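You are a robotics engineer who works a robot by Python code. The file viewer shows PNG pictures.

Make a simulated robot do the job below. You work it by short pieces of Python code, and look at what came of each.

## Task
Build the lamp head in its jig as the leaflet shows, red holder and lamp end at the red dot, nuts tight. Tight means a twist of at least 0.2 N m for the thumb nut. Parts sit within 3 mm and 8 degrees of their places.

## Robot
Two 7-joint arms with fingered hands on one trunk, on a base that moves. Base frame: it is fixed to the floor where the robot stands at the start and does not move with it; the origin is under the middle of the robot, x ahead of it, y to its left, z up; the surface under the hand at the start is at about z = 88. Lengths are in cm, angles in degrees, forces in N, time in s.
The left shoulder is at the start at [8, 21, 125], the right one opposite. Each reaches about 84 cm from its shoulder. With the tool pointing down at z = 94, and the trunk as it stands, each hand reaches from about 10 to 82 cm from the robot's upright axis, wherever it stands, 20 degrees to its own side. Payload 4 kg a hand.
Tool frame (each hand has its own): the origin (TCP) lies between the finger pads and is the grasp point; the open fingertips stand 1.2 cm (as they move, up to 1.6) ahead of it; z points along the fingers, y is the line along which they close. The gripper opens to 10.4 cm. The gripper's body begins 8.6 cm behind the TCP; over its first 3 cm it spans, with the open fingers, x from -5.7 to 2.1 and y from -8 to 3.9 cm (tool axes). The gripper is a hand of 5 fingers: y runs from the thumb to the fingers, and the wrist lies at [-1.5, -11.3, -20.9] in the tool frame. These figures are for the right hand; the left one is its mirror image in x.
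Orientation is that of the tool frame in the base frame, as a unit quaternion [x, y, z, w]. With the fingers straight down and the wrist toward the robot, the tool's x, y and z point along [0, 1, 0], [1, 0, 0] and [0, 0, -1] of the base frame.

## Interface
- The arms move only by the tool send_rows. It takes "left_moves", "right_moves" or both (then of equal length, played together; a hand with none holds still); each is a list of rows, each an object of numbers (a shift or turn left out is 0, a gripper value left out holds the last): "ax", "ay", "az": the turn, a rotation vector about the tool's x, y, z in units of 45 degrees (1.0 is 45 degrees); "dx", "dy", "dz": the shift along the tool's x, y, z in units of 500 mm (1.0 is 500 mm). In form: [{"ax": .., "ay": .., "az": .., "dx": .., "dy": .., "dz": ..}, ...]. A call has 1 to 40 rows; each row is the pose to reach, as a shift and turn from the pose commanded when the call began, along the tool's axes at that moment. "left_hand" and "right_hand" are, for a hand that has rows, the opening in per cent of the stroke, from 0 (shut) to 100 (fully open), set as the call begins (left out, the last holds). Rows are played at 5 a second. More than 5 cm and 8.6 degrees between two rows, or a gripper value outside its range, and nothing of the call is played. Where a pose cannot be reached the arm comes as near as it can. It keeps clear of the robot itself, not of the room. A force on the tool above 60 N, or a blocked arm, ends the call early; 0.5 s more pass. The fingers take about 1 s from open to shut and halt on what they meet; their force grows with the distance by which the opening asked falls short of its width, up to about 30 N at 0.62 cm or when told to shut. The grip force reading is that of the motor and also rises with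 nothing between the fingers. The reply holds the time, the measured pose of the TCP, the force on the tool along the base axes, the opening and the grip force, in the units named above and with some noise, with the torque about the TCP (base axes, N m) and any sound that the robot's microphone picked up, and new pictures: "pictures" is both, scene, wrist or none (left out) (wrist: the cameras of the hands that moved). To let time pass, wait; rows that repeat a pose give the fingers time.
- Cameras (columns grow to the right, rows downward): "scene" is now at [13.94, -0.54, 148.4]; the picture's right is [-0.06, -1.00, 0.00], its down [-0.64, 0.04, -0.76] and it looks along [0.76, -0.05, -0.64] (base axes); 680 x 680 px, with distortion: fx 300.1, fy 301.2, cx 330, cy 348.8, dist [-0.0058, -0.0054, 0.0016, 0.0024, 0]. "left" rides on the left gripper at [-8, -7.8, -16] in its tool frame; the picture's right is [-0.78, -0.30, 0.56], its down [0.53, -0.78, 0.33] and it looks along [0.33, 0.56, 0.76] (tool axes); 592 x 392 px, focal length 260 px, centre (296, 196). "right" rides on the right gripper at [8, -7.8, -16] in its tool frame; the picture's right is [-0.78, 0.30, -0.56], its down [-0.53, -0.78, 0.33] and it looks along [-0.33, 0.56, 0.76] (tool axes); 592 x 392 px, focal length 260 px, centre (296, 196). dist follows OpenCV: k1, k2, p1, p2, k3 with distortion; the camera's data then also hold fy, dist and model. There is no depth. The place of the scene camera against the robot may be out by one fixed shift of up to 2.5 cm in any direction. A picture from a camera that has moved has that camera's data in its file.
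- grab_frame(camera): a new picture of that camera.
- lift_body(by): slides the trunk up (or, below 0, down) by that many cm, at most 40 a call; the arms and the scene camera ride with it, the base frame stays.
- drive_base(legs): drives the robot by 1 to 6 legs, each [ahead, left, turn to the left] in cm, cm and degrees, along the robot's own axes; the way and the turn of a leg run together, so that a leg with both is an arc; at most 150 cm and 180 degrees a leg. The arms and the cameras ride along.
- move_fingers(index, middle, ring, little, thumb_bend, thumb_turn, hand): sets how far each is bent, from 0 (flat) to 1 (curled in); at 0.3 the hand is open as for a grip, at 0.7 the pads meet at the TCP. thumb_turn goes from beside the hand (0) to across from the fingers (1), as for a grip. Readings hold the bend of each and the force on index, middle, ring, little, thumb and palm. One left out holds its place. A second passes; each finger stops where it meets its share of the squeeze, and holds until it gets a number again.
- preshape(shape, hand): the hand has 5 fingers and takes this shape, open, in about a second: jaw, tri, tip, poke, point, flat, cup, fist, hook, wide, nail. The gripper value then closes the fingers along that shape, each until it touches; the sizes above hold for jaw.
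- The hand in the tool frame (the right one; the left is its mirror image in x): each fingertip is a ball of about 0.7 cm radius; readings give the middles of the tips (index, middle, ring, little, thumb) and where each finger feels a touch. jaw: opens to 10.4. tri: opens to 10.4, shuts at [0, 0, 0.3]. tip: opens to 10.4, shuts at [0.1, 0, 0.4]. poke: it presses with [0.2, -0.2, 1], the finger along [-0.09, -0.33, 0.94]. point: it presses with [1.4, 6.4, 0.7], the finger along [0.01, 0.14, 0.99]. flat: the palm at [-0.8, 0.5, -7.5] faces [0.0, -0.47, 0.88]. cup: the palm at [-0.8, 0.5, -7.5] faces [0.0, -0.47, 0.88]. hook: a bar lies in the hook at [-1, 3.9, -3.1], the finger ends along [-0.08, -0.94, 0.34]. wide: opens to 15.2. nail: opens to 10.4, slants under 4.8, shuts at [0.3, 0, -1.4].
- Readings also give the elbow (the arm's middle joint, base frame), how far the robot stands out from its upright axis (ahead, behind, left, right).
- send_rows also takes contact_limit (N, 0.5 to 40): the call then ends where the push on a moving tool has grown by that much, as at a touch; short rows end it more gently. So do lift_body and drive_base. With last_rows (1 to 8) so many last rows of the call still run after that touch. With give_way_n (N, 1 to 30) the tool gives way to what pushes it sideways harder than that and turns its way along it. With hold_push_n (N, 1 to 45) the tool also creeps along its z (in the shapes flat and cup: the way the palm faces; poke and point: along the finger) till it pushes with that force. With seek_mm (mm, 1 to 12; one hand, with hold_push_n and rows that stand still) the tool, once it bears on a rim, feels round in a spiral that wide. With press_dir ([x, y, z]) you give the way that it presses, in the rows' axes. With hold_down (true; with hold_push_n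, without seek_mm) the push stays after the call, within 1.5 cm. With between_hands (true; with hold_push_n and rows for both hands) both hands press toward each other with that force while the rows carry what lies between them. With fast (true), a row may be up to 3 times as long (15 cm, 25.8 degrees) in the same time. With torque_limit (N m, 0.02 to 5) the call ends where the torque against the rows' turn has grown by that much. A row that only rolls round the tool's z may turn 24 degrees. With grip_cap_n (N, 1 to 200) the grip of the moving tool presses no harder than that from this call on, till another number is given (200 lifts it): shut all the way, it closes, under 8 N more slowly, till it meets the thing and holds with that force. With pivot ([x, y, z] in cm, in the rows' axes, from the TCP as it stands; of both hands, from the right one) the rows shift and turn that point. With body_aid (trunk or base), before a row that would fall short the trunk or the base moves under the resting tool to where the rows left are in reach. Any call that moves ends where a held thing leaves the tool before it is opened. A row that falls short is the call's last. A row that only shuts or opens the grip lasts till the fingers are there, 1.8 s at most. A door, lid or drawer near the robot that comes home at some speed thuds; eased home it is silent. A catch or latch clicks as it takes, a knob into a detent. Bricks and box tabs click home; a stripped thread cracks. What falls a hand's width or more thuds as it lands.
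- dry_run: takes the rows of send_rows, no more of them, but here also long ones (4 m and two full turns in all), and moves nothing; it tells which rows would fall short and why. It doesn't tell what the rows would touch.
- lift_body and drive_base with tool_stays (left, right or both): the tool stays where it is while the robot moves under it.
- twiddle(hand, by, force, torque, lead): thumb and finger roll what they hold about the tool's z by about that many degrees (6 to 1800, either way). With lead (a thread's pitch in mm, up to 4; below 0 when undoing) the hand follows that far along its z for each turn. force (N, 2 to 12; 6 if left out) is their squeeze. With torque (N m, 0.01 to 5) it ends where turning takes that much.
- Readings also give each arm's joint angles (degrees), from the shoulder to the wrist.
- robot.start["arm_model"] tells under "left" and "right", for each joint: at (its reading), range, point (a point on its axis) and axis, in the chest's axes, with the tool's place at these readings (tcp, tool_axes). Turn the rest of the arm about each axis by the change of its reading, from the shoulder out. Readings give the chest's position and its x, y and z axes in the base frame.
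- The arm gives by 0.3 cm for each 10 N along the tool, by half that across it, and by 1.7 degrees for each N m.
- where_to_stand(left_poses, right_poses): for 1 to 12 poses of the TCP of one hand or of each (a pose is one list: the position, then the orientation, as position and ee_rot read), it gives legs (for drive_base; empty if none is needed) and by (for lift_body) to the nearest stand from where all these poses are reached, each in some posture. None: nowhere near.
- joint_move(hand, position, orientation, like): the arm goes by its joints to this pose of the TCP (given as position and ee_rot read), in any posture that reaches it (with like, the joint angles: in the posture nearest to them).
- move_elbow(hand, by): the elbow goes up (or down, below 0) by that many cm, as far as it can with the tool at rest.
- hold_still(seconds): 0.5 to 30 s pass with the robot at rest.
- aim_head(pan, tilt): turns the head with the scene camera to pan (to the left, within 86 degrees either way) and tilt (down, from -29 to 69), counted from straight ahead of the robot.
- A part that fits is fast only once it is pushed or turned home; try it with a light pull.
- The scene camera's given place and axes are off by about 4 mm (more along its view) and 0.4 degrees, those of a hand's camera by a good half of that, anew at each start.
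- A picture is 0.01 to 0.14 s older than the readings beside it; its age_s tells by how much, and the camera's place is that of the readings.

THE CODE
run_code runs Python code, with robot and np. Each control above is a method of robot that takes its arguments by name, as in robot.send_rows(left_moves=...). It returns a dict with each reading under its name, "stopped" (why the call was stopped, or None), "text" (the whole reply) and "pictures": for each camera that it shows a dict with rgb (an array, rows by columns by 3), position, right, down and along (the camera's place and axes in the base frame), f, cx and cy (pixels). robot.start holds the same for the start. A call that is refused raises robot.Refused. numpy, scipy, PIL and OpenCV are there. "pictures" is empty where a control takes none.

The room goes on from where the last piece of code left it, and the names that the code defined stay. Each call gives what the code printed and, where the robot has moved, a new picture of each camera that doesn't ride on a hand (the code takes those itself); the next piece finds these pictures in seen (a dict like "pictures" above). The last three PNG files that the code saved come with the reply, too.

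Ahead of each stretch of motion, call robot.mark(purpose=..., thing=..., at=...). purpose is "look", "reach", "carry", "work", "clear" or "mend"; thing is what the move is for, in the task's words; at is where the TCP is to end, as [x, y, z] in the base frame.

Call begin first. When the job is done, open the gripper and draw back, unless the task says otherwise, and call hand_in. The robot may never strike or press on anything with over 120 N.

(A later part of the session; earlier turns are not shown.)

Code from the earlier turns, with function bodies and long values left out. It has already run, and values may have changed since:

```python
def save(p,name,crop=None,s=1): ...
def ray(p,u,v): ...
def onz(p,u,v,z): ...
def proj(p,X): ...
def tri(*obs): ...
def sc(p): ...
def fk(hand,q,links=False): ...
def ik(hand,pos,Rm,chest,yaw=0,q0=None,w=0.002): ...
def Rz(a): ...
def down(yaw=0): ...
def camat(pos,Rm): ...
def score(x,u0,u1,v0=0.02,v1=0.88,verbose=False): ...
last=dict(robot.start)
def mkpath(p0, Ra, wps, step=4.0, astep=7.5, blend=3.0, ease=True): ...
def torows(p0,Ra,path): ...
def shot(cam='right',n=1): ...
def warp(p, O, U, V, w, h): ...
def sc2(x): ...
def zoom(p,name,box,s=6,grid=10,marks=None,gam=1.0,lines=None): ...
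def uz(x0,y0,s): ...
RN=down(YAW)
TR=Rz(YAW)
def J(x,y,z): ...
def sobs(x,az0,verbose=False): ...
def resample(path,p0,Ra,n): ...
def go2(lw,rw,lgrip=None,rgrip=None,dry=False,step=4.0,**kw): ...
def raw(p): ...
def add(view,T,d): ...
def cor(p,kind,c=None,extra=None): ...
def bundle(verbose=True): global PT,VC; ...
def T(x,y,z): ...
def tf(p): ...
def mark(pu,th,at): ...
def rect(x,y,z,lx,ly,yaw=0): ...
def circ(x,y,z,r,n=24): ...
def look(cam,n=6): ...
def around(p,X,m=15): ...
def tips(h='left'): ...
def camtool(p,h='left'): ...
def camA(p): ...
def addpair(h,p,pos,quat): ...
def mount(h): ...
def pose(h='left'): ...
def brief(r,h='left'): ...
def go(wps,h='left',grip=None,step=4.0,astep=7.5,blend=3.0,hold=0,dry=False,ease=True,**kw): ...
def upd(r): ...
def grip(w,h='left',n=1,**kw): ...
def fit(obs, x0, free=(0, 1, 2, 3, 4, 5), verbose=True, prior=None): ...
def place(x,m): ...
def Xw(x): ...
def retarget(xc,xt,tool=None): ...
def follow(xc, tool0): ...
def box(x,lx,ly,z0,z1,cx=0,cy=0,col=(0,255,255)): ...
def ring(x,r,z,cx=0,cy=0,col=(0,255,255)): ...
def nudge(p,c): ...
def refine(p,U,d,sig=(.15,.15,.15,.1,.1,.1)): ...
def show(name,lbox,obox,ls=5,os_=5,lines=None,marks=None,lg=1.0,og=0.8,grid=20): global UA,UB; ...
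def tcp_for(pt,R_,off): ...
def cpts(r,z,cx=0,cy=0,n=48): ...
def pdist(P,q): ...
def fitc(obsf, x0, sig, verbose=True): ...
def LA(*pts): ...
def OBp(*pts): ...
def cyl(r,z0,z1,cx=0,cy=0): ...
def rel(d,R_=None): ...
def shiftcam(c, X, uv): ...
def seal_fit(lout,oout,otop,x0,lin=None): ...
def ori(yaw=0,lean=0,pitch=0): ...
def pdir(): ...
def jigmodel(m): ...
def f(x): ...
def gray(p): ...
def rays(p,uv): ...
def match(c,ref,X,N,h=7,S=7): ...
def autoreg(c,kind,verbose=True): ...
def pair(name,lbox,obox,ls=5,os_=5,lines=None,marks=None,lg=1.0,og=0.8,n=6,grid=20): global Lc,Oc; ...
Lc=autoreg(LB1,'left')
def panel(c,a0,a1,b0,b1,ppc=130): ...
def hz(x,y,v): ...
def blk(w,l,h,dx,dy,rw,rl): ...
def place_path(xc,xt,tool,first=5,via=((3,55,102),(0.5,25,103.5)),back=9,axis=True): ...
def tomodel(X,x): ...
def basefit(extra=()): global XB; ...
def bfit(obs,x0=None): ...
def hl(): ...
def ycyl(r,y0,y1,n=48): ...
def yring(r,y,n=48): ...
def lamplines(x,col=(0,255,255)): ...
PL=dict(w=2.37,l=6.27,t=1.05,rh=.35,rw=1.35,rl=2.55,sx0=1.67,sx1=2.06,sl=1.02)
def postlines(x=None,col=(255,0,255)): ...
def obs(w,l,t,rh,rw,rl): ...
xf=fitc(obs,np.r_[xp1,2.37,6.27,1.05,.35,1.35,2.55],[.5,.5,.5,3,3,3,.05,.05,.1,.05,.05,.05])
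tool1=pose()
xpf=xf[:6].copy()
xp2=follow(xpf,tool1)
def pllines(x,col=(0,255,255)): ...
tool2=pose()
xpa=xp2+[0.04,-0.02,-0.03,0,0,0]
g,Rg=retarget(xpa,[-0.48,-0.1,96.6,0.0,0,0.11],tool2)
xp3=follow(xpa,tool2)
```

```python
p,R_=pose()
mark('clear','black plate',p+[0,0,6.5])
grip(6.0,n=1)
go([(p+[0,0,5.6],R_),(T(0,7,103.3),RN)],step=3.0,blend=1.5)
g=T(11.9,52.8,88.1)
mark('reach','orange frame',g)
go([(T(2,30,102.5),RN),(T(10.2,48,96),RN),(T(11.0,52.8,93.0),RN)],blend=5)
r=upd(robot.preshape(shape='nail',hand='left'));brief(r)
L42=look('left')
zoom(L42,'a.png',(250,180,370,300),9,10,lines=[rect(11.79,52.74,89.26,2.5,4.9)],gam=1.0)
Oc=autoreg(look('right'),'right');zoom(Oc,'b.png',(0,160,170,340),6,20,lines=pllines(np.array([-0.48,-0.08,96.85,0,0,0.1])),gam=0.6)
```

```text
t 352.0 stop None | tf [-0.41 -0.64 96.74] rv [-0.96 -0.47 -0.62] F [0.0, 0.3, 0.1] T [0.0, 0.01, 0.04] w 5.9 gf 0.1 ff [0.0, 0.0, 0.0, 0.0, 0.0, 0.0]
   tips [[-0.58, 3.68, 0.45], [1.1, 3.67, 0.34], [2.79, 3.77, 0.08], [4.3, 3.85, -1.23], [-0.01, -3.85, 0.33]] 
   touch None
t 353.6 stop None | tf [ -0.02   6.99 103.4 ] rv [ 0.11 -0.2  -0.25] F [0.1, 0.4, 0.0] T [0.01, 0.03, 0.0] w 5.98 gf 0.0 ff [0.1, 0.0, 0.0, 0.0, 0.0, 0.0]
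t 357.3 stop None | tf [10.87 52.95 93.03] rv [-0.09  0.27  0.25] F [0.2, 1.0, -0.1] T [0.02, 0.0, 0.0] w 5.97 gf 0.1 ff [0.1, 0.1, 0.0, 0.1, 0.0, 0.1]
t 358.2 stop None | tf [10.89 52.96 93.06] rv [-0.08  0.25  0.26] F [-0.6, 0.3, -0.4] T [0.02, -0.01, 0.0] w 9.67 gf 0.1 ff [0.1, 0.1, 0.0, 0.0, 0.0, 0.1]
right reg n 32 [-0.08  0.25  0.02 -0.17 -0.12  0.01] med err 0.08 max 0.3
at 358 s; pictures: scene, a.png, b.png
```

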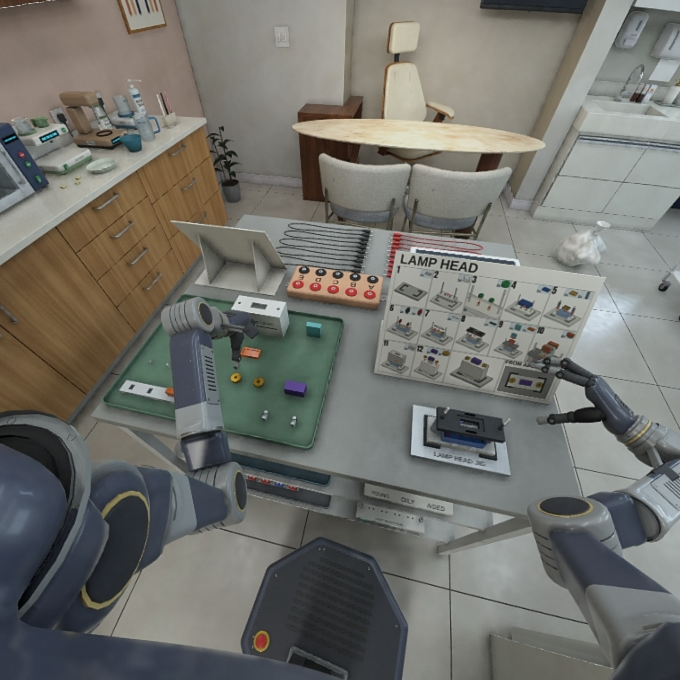

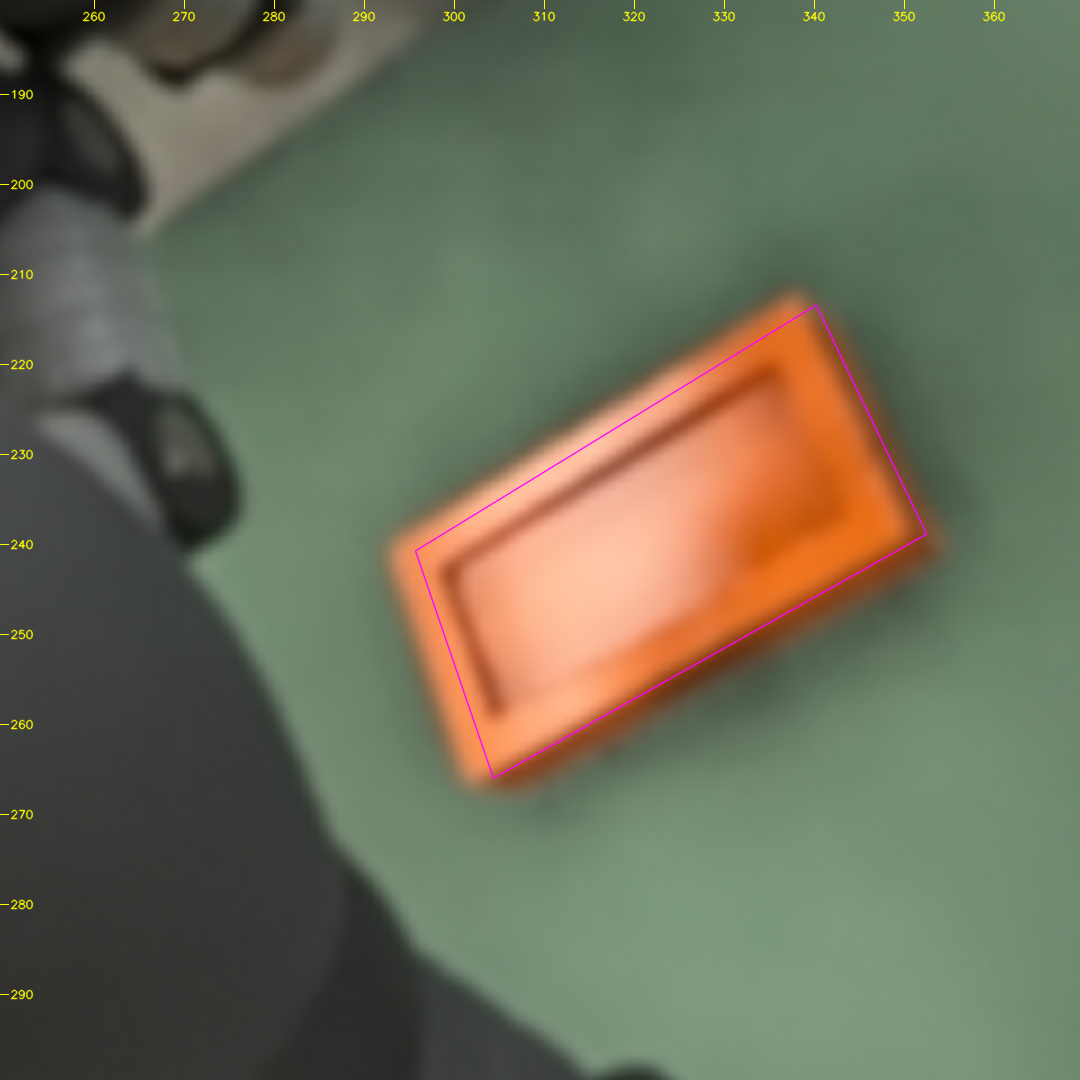

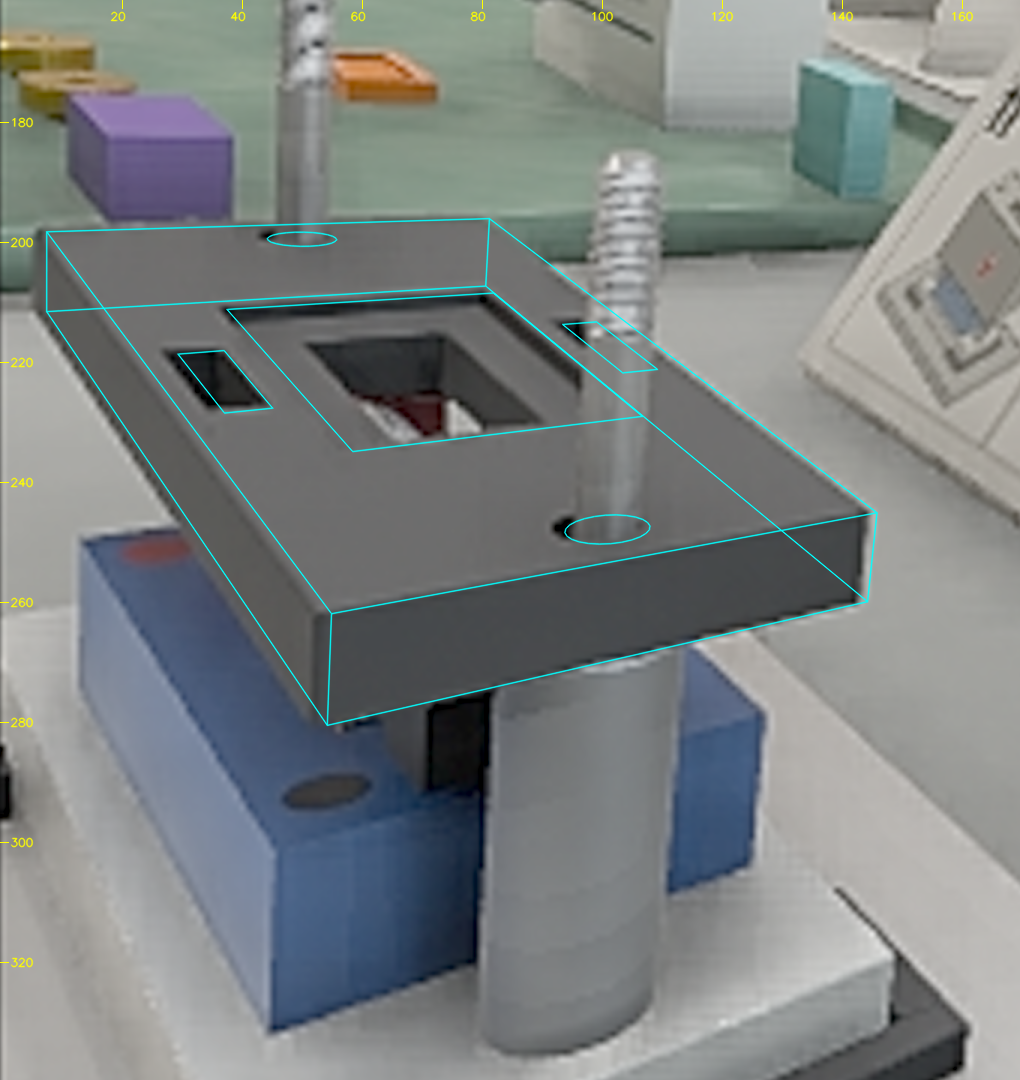

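```python
UO=uz(0,160,6);Opl=Oc
def obs(d):
    w,l,t,rw,rl=2.37,6.26,1.12,1.35,2.55
    return [(Opl,[[-w,-l,0],[-w,-l,-t],[w,-l,0],[w,-l,-t],[-rw,rl,0],[rw,rl,0]],[UO(*q) for q in[(316,612),(313,724),(864,513),(857,603),(219,308),(484,293)]],'p'),
            (Opl,[[-w,l,0],[-w,l,-t]],[UO(36,250),UO(35,300)],'c'),(Opl,[[-rw,rl,-d],[rw,rl,-d]],[UO(260,323),UO(440,313)],'c')]
XPL=fitc(obs,[-0.55,-0.08,96.85,0,0,0.1,.25],[.2,.08,.2,0,0,1,.2])
U=uz(250,180,9);U2=uz(200,125,5)
def obs(w,l,t,iw,il,d):
    return [(L42,[[w,-l,0],[w,l,0],[-w,l,0],[-w,-l,0],[-w,-l,-t],[iw,-il,0],[iw,il,0],[-iw,il,0],[-iw,-il,0]],[U(*q) for q in[(798,286),(384,546),(463,783),(912,524),(945,547),(777,358),(436,570),(492,722),(848,512)]],'p'),
       (L42,[[-w,-l,-t],[-w,l,-t]],[U(800,630),U(560,772)],'c'),(L42,[[iw,-il,-d],[iw,il,-d]],[U(700,432),U(520,545)],'c'),
       (Opl,[[w,-l,0],[w,-l,-t]],[UO(437,87),UO(437,102)],'p')]
for zt in(89.15,89.26,89.4):
    xr=fitc(obs,[11.85,52.9,zt,0,0,0,1.27,2.5,zt-88.5,.85,2.05,.4],[1,1,0,0,0,3,.3,.3,0,.3,.3,.3])
```

```text
fit [-0.56 -0.01 96.84  0.    0.    0.08  0.25] 
 sd [0.02 0.06 0.03 0.   0.   0.08 0.03] 
 res [[0.0, 0.2, -0.1, 0.2, 0.3, -0.1, -0.1, -0.3, -0.5, 0.1, -0.0, -0.1], [0.1, 0.2], [-0.2, 0.2]]
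fit [11.96 52.99 89.15  0.    0.    0.4   1.34  2.58  0.65  0.85  2.09  0.53] 
 sd [0.01 0.01 0.   0.   0.   0.32 0.02 0.02 0.   0.02 0.02 0.07] 
 res [[0.0, 0.5, 0.1, 0.4, 0.4, 0.8, 0.5, 0.9, -0.1, -0.1, -0.1, 0.0, 0.0, -0.2, -0.2, -0.1, 0.1, -0.1], [-0.2, -0.7], [0.1, -0.2], [0.5, -0.2, 0.4, 0.1]]
fit [11.93 52.94 89.26  0.    0.    0.44  1.32  2.56  0.76  0.85  2.08  0.55] 
 sd [0.01 0.01 0.   0.   0.   0.32 0.02 0.02 0.   0.02 0.02 0.07] 
 res [[-0.0, 0.6, 0.1, 0.4, 0.4, 0.5, 0.2, 0.6, 0.2, -0.1, -0.2, -0.1, -0.1, -0.3, -0.3, -0.2, -0.0, -0.2], [-0.0, -0.5], [0.1, -0.1], [0.2, -0.6, 0.1, 0.1]]
fit [11.88 52.89 89.4   0.    0.    0.53  1.3   2.54  0.9   0.84  2.07  0.58] 
 sd [0.02 0.01 0.   0.   0.   0.31 0.02 0.02 0.   0.03 0.02 0.08] 
 res [[-0.1, 0.5, 0.1, 0.4, 0.3, 0.2, 0.1, 0.3, 0.7, -0.1, -0.3, -0.3, -0.1, -0.4, -0.3, -0.3, -0.1, -0.4], [0.2, -0.2], [0.1, -0.1], [-0.1, -1.2, -0.2, 0.2]]
at 358 s; pictures: none, as the robot has not moved
```

```python
xr=np.array([11.93,52.94,89.26,0,0,0.4]);Rg=ori(0.4)
def frlines(x,col=(0,255,255)):return box(x,2.56,5.0,-0.76,0,col=col)+box(x,1.7,4.15,0,0,col=col)[:1]
g=tcp_for(T(11.93,52.94,89.4),Rg,np.array([-0.22,-0.08,-1.45]))
mark('reach','orange frame',g)
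go([(g+[0,0,1.5],Rg),(g,Rg)],grip=3.6,step=0.9,contact_limit=3)
print(last['left_fingertips'],last.get('left_touch'));print(tf(tips()[0]),tf(tips()[4]))
L43=look('left')
zoom(L43,'a.png',(240,170,360,290),9,10,lines=frlines(xr),marks=tips()[[0,4]])
```

```text
t 361.1 stop None | tf [11.97 53.   87.81] rv [ 0.   -0.08  0.23] F [0.4, 0.5, 0.3] T [0.0, 0.0, -0.01] w 3.65 gf 0.1 ff [0.1, 0.0, 0.0, 0.0, 0.1, 0.1]
[[-0.25, 2.52, -1.42], [0.86, -0.48, -4.78], [2.43, -0.68, -5.53], [3.57, -0.79, -6.27], [-0.07, -2.61, -1.47]] None
[14.49 52.76 89.24] [ 9.36 52.92 89.28]
at 361 s; pictures: scene, a.png
```

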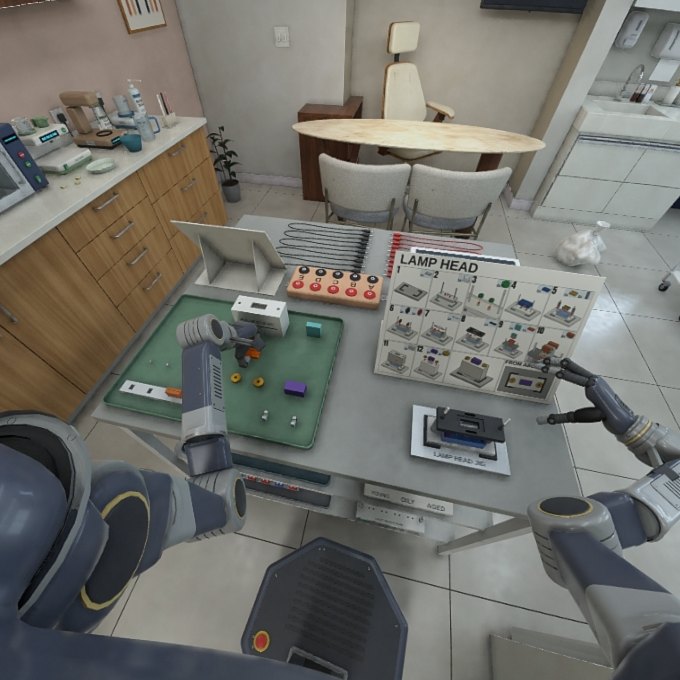

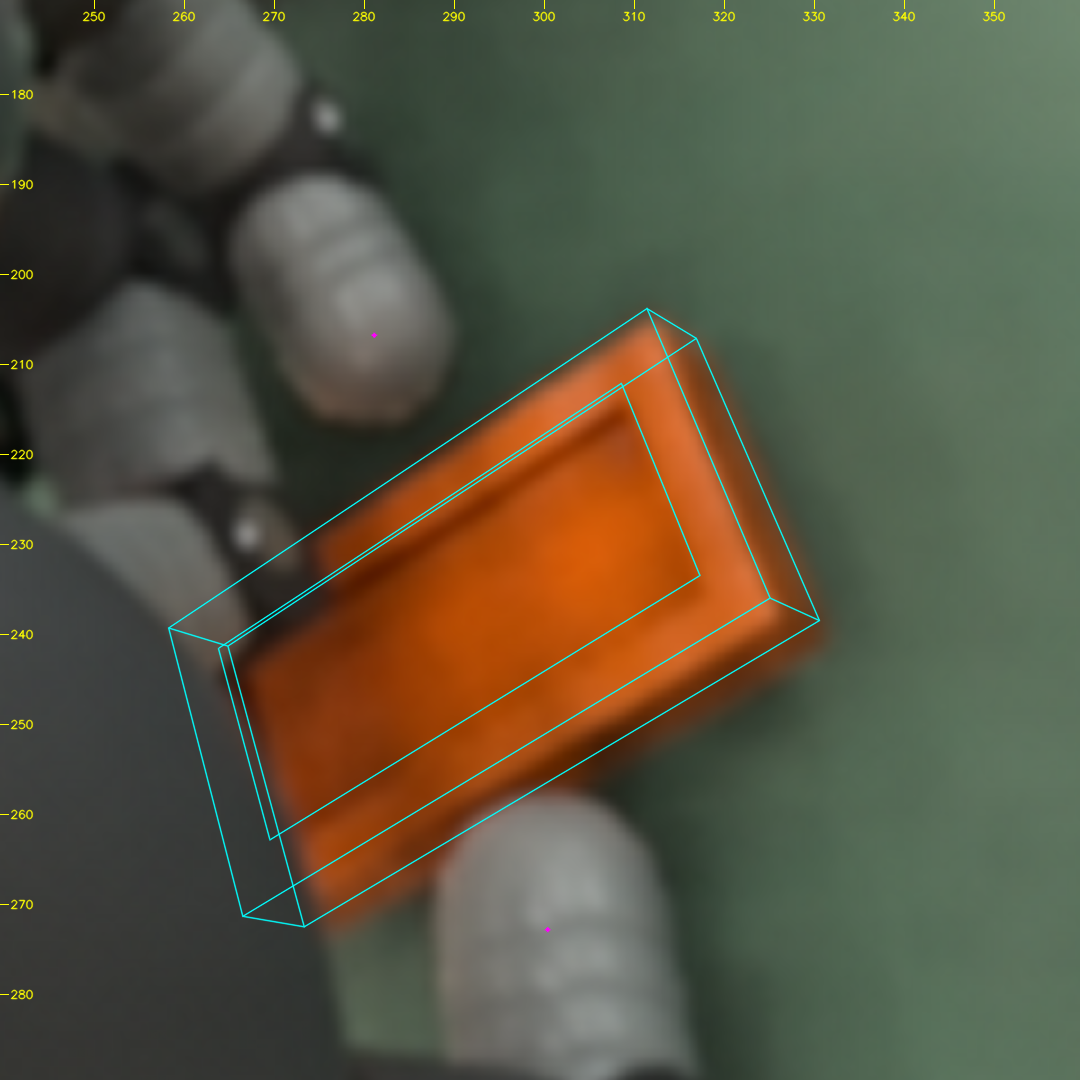

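```python
go([rel([-0.12,0,0.12])],grip=0,hold=6,grip_cap_n=6)
print(last['left_fingertips'],last.get('left_touch'));print(tf(tips()[0]),tf(tips()[4]))
L44=look('left')
zoom(L44,'a.png',(240,170,360,290),9,10,lines=frlines(xr-[0.16,0,0,0,0,0]),marks=tips()[[0,4]])
```

```text
t 362.9 stop None | tf [11.77 52.98 87.97] rv [0.04 0.   0.14] F [0.2, 0.1, 1.0] T [0.03, 0.02, -0.03] w 2.1 gf 6.2 ff [6.0, 0.0, 0.0, 0.1, 6.5, 0.0]
[[-0.26, 1.79, -1.27], [0.95, -0.42, -5.62], [2.44, -0.68, -6.28], [3.61, -0.76, -6.81], [-0.27, -1.96, -1.55]] [[-0.2, 1.33, -1.18], None, None, None, [-0.18, -1.29, -0.98]]
[13.56 52.72 89.24] [ 9.81 52.7  89.52]
at 363 s; pictures: scene, a.png
```

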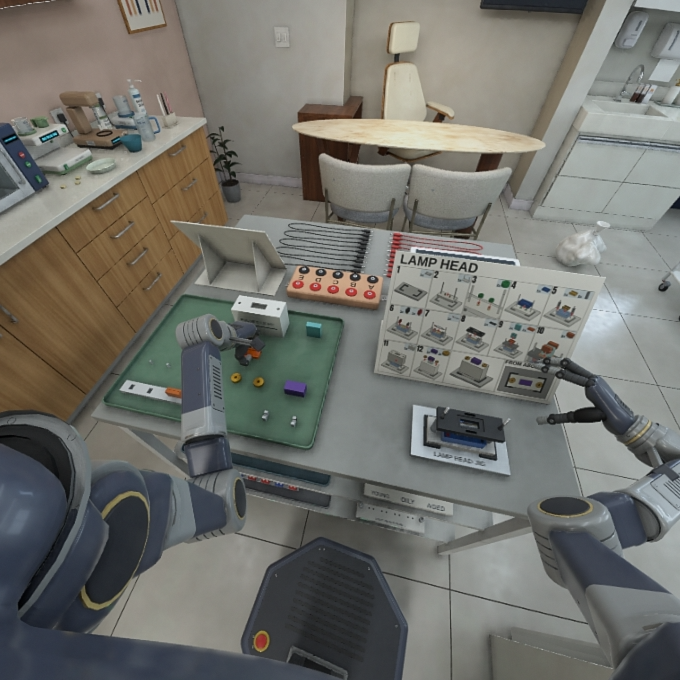

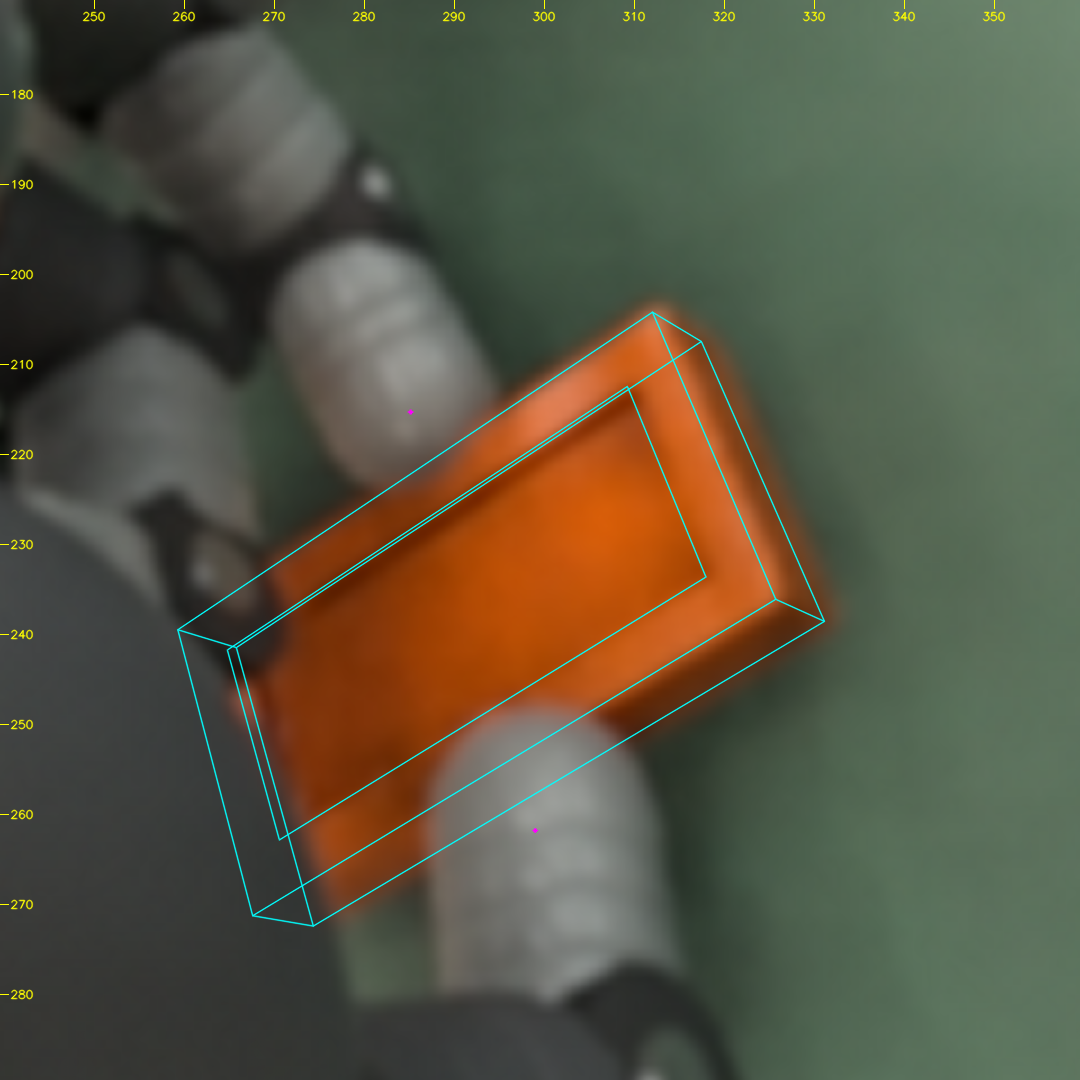

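```python
tool0=pose();p,R_=tool0
xr0=np.array([11.79,52.84,89.26,0,0,0.6])
mark('carry','orange frame',T(-0.5,0.1,96))
go([(p+[0,0,2.4],R_)],step=0.9)
print(last['left_fingertips'],last.get('left_touch'))
L45=look('left')
zoom(L45,'a.png',(240,170,360,290),9,10,lines=frlines(follow(xr0,tool0)),marks=tips()[[0,4]])
```

```text
t 364.2 stop None | tf [11.84 53.04 90.33] rv [ 0.1  -0.12  0.18] F [-0.6, -0.1, 0.2] T [-0.02, -0.01, 0.01] w 2.07 gf 5.6 ff [5.6, 0.1, 0.1, 0.1, 5.2, 0.1]
[[-0.26, 1.79, -1.27], [0.92, -0.19, -5.79], [2.49, -0.42, -6.62], [3.72, -0.67, -7.05], [-0.27, -1.96, -1.55]] [[-0.19, 1.36, -1.13], None, None, None, [-0.11, -1.28, -0.99]]
at 364 s; pictures: scene, a.png
```

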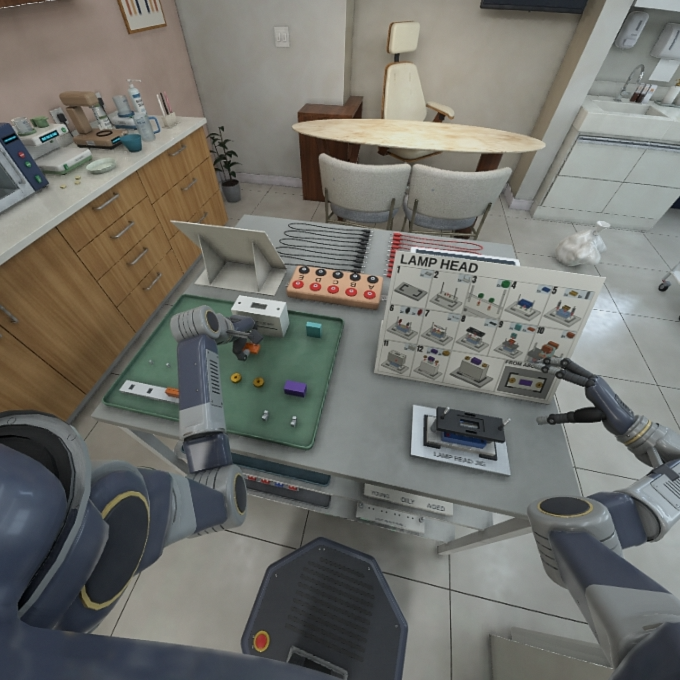

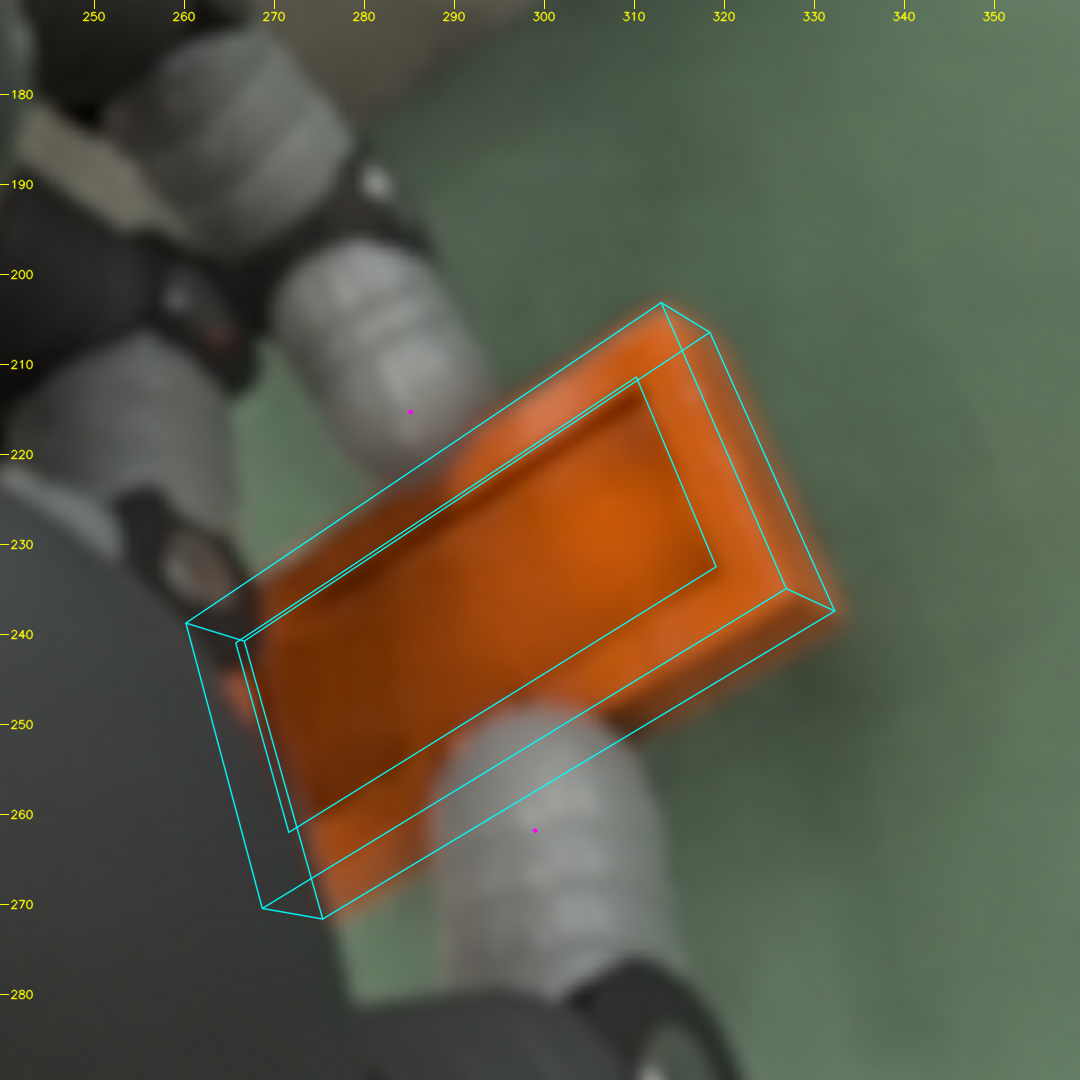

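```python
xr0=np.array([11.74,52.84,89.26,0,0,0.6])
xt=np.array([-0.56,-0.03,98.4,0,0,0.1])
g,Rg=retarget(xr0,xt,tool0);print(tf(g))
p,R_=pose()
mark('carry','orange frame',g-[0,0,1.05])
go([(p+TR@[-1.5,-2,5],R_),(T(2,30,102),Rg),(T(tf(g)[0],8,102.5),Rg),(np.r_[g[:2],102.3],Rg),(g,Rg)],blend=2.2)
xr1=follow(xr0,tool0);print(xr1)
pair('a.png',(250,175,370,295),(10,170,130,260),ls=6,os_=7,lines=lambda:frlines(xr1)+box(XPL,2.7,5.1,0,0,col=(255,0,255))[:1],lg=0.7,og=0.6,grid=10)
```

```text
[-0.53  0.11 97.11]
t 368.9 stop None | tf [-0.3   0.14 97.2 ] rv [ 0.03  0.23 -0.26] F [0.1, 0.0, -0.7] T [-0.02, -0.02, 0.02] w 2.05 gf 6.2 ff [5.1, 0.1, 0.0, 0.0, 5.0, 0.0]
[-0.32  0.   98.49  0.    0.23  0.2 ]
left reg n 18 [ 0.03  0.02  0.16  0.11  0.11 -0.02] med err 0.11 max 0.4
right reg n 32 [-0.06  0.22  0.   -0.05 -0.11  0.07] med err 0.08 max 0.2
Traceback (most recent call last):
  File "code59", line 81, in pair
    if callable(lines):lines=lines()
                             ~~~~~^^
  File "code142", line 8, in <lambda>
    pair('a.png',(250,175,370,295),(10,170,130,260),ls=6,os_=7,lines=lambda:frlines(xr1)+box(XPL,2.7,5.1,0,0,col=(255,0,255))[:1],lg=0.7,og=0.6,grid=10)
                                                                                         ~~~^^^^^^^^^^^^^^^^^^^^^^^^^^^^^^^^^
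  File "code26", line 16, in box
    return [(place(x,l),col) for l in L]
             ~~~~~^^^^^
  File "code25", line 23, in place
    m=np.array(m,float);q=m@Rot.from_rotvec(np.radians(x[3:])).as_matrix().T+x[:3]
                            ~~~~~~~~~~~~~~~^^^^^^^^^^^^^^^^^^^
ValueError: Expected `rot_vec` to have shape (3,) or (N, 3), got (4,)
at 369 s; pictures: scene
```

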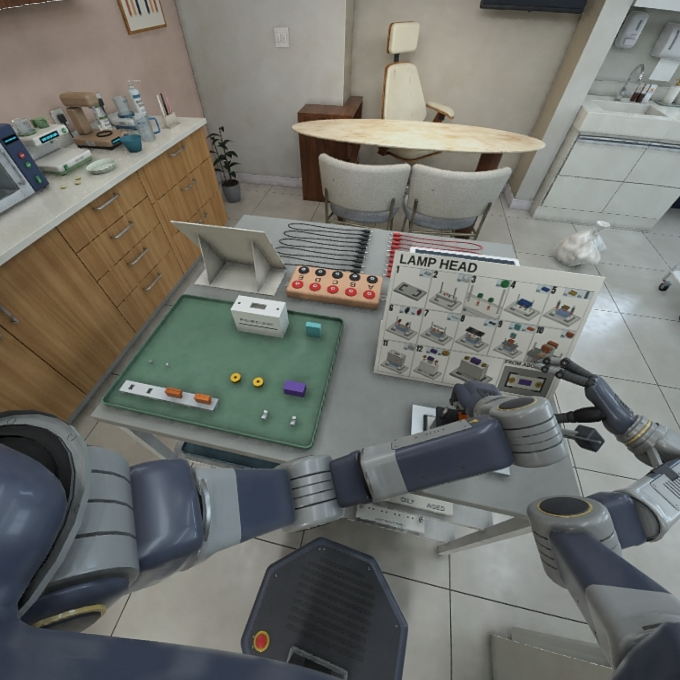

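```python
XPL=XPL[:6]
zoom(Lc,'a.png',(260,170,385,280),10,10,gam=0.7)
zoom(Oc,'b.png',(20,170,125,250),12,10,gam=0.6)
show('c.png',(250,175,370,295),(10,170,130,260),ls=6,os_=7,lines=frlines(xr1)+box(XPL,2.7,5.1,0,0,col=(255,0,255))[:1],lg=0.7,og=0.6,grid=10)
```

```text
at 369 s; pictures: a.png, b.png, c.png
```

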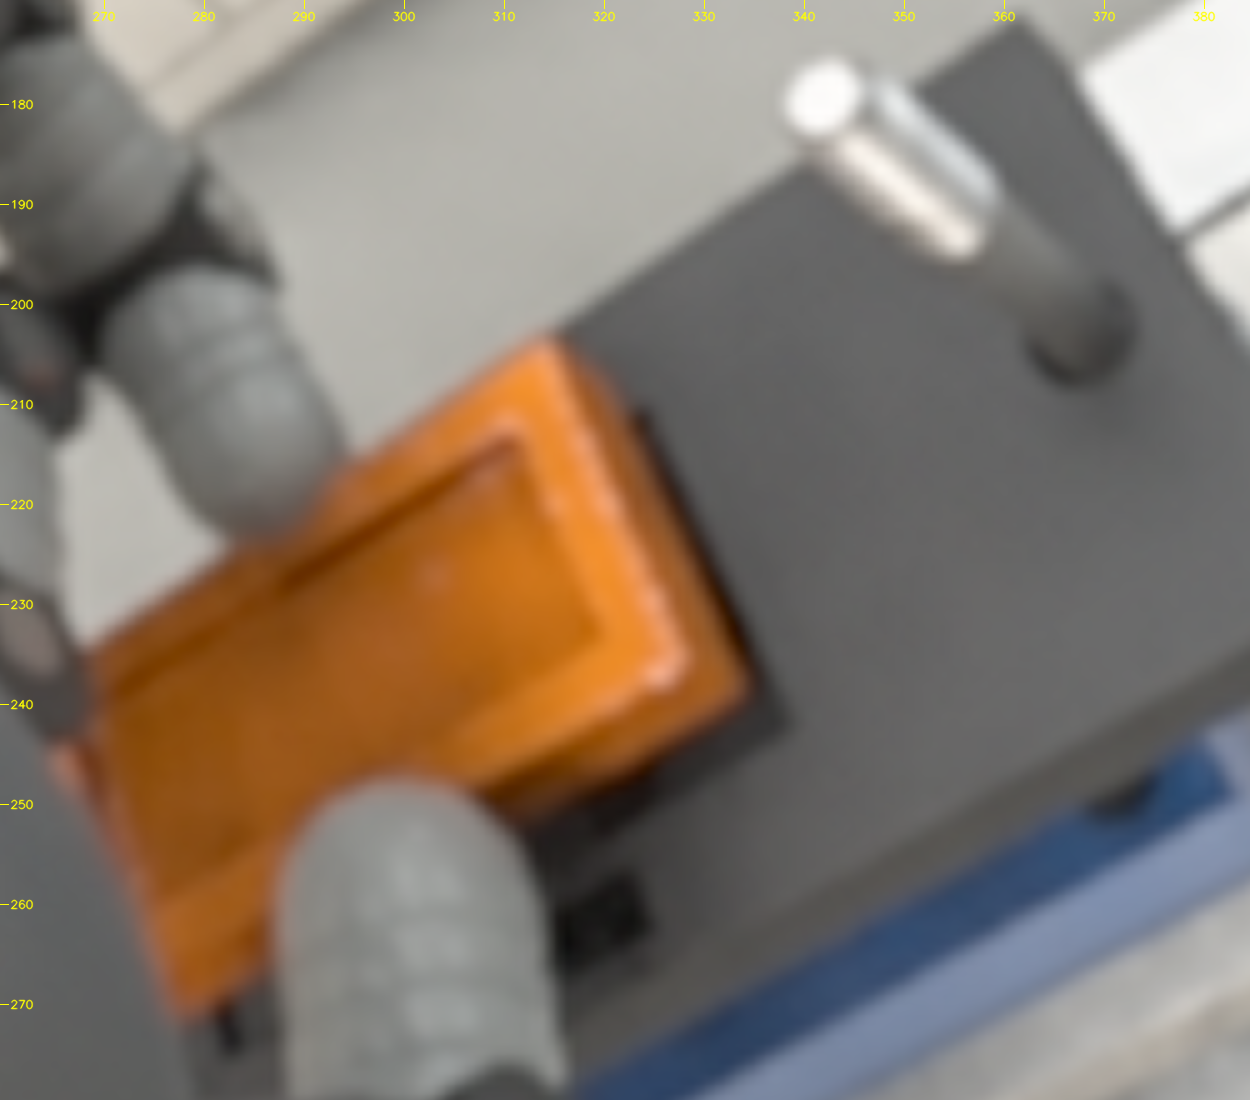

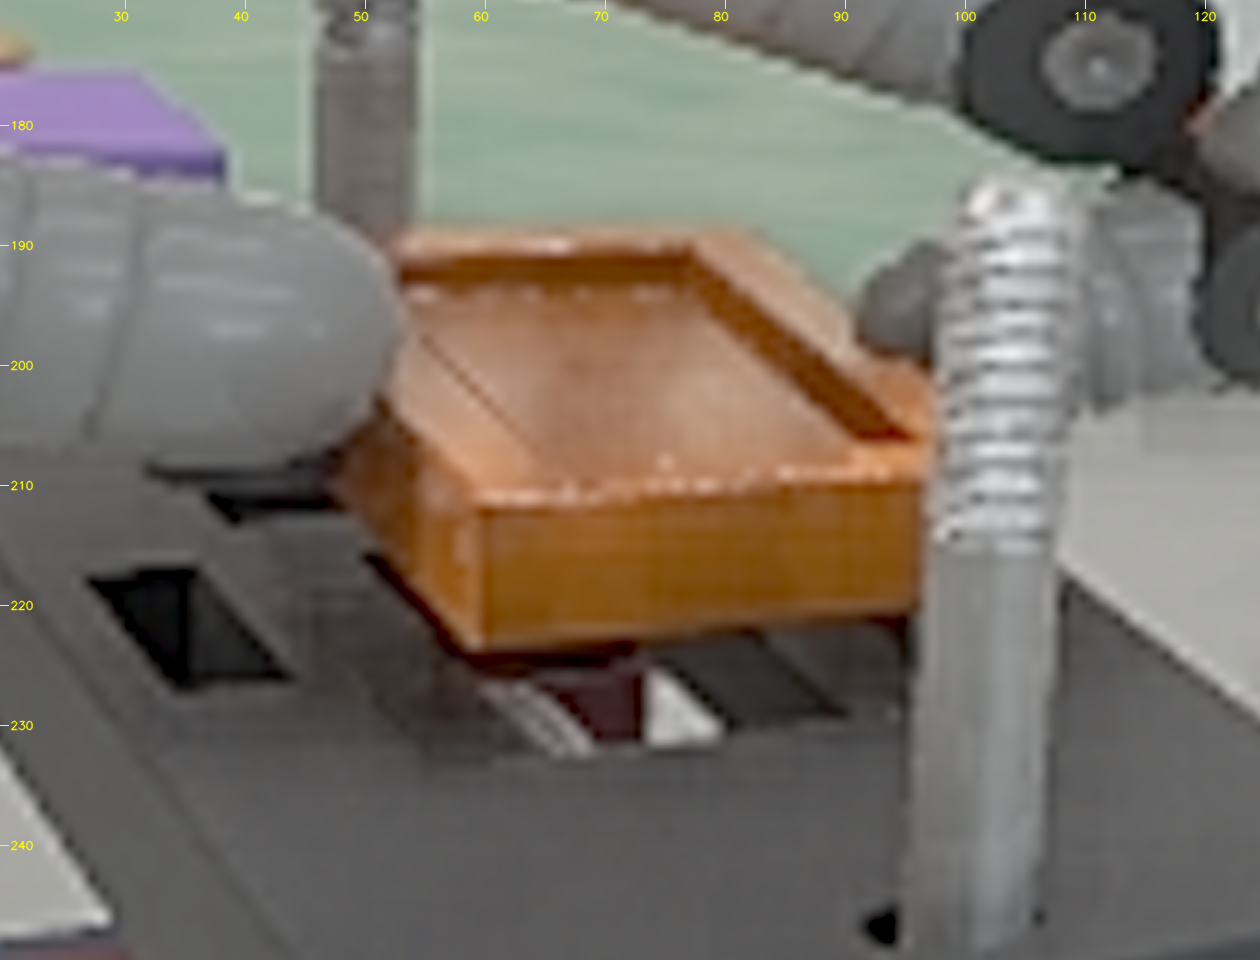

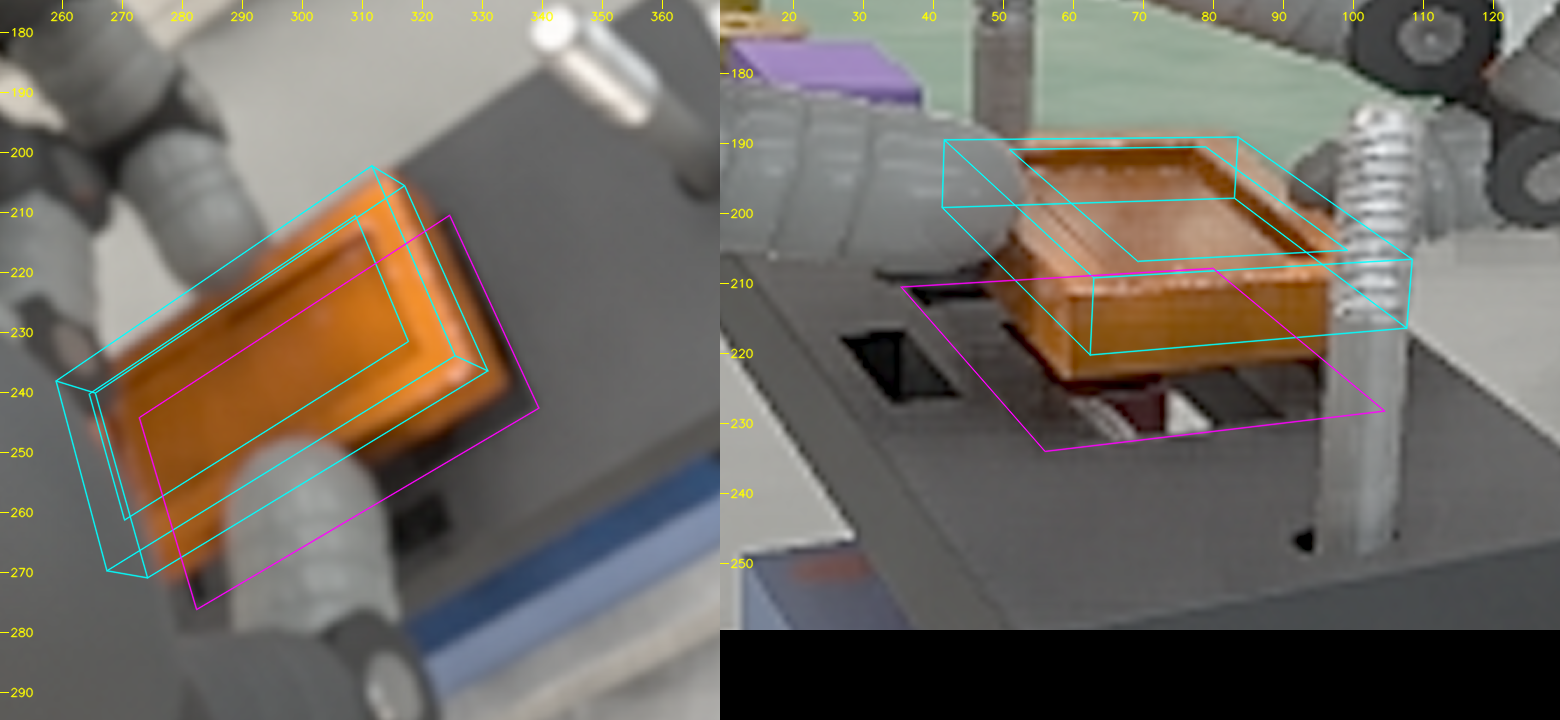

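```python
U=uz(260,170,10);UO=uz(20,170,12)
def obs(w,l,t,iw,il,d):
    return [(Lc,[[w,-l,0],[-w,-l,0],[-w,-l,-t],[iw,-il,0],[-iw,-il,0]],[U(*q) for q in[(551,328),(686,672),(752,697),(517,432),(603,632)]],'p'),
       (Lc,[[w,-l,0],[w,l,0]],[U(400,432),U(130,620)],'c'),(Lc,[[-w,-l,-t],[-w,l,-t]],[U(600,785),U(215,1010)],'c'),(Lc,[[w,-l,-t],[-w,-l,-t]],[U(650,465),U(715,605)],'c'),
       (Oc,[[-w,-l,0],[-w,-l,-t],[w,l,0],[iw,il,0],[iw,il,-d]],[UO(*q) for q in[(481,506),(479,652),(752,228),(690,248),(688,285)]],'p'),
       (Oc,[[-w,-l,-t],[w,-l,-t]],[UO(700,632),UO(880,613)],'c'),(Oc,[[-w,-l,0],[w,-l,0]],[UO(700,490),UO(900,478)],'c'),
       (Oc,[[-w,-l,-t],[-w,l,-t]],[UO(335,497),UO(410,577)],'c'),(Oc,[[w,-l,0],[w,l,0]],[UO(860,325),UO(920,380)],'c'),(Oc,[[-w,l,0],[w,l,0]],[UO(450,229),UO(650,228)],'c')]
xf=fitc(obs,np.r_[xr1,1.28,2.5,.76,.85,2.07,.3],[.5,.5,.5,5,5,3,.06,.06,.06,.06,.06,.2])
def obs(rw,rl):
    w,l,t=2.37,6.26,1.12
    return [(Lc,[[w,-l,0],[rw,-rl,0],[-rw,-rl,0]],[U(1020,15),U(645,405),U(797,728)],'p'),(Lc,[[w,-l,0],[w,l,0]],[U(600,303),U(780,180)],'c'),(Lc,[[-w,-l,0],[-w,l,0]],[U(1200,675),U(800,905)],'c'),
     (Opl,[[-w,-l,0],[-w,-l,-t],[w,-l,0],[w,-l,-t],[-rw,rl,0],[rw,rl,0]],[uz(0,160,6)(*q) for q in[(316,612),(313,724),(864,513),(857,603),(219,308),(484,293)]],'p')]
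xq=fitc(obs,np.r_[XPL,1.35,2.55],[.2,.2,.2,0,0,1,.1,.1])
```

```text
fit [-0.49 -0.12 98.47  2.04  0.61  0.19  1.31  2.52  0.85  0.83  2.03  0.24] 
 sd [0.02 0.05 0.02 0.43 0.73 0.39 0.01 0.05 0.02 0.02 0.05 0.03] 
 res [[-0.0, 0.7, 0.9, -1.1, -0.1, -0.5, -0.1, -0.4, 0.1, 0.3], [0.1, -1.0], [-0.4, -0.6], [-0.1, -0.3], [-0.1, -0.2, -0.7, 0.0, -0.2, 0.1, -0.2, 0.3, -0.3, -0.0], [0.0, -0.2], [-0.1, -0.1], [-0.1, 0.3], [-0.4, -0.9], [-0.1, -0.2]]
fit [-0.55 -0.01 96.84  0.    0.   -0.    1.34  2.55] 
 sd [0.02 0.02 0.02 0.   0.   0.12 0.01 0.03] 
 res [[-0.0, 0.1, 0.4, 0.4, -0.1, 0.1], [-0.4, -0.2], [0.0, -0.5], [-0.0, 0.2, -0.2, 0.2, 0.3, -0.1, -0.1, -0.2, -0.1, 0.1, 0.1, -0.1]]
at 369 s; pictures: none, as the robot has not moved
```

```python
XPL=xq[:6].copy();tool1=pose();xrf=xf[:6].copy()
def frlines(x,col=(0,255,255)):return box(x,2.6,5.02,-0.85,0,col=col)+box(x,1.66,4.08,0,0,col=col)[:1]
g1,R1=retarget(xrf,[-0.55,-0.01,97.95,0,0,0],tool1)
g2,R2=retarget(xrf,[-0.55,-0.01,97.4,0,0,0],tool1)
go([(g1,R1),(g2,R2)],step=0.18,astep=0.8,blend=0.1,ease=False,contact_limit=2.5)
xr2=follow(xrf,tool1);print(xr2,last.get('left_touch'))
pair('a.png',(260,185,360,285),(20,185,120,255),ls=7,os_=8,lines=lambda:frlines(xr2)+box(XPL,2.7,5.1,0,0,col=(255,0,255))[:1],lg=0.7,og=0.6,grid=10)
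```

```text
t 371.0 stop stopped in row 7 (left hand): the force on the tool changed by as much as was asked; the commanded pose now lies on the row's line, as far along as the tool got | tf [-0.41  0.2  96.51] rv [-1.95 -0.44 -0.28] F [-0.7, -0.3, 0.5] T [-0.01, 0.03, -0.02] w 1.97 gf 5.7 ff [6.1, 0.0, 0.1, 0.0, 6.1, 0.0]
   > stopped in row 7 (left hand): the force on the tool changed by as much as was asked; the commanded pose now lies on the row's line, as far along as the tool got
[-0.62 -0.02 97.79  0.05 -0.05  0.18] [[-0.15, 1.24, -1.06], None, None, None, [-0.1, -1.43, -0.98]]
left reg n 18 [0.06 0.09 0.1  0.05 0.09 0.14] med err 0.12 max 0.4
right reg n 32 [-0.07  0.22  0.   -0.06 -0.1   0.07] med err 0.09 max 0.2
at 371 s; pictures: scene, a.png
```

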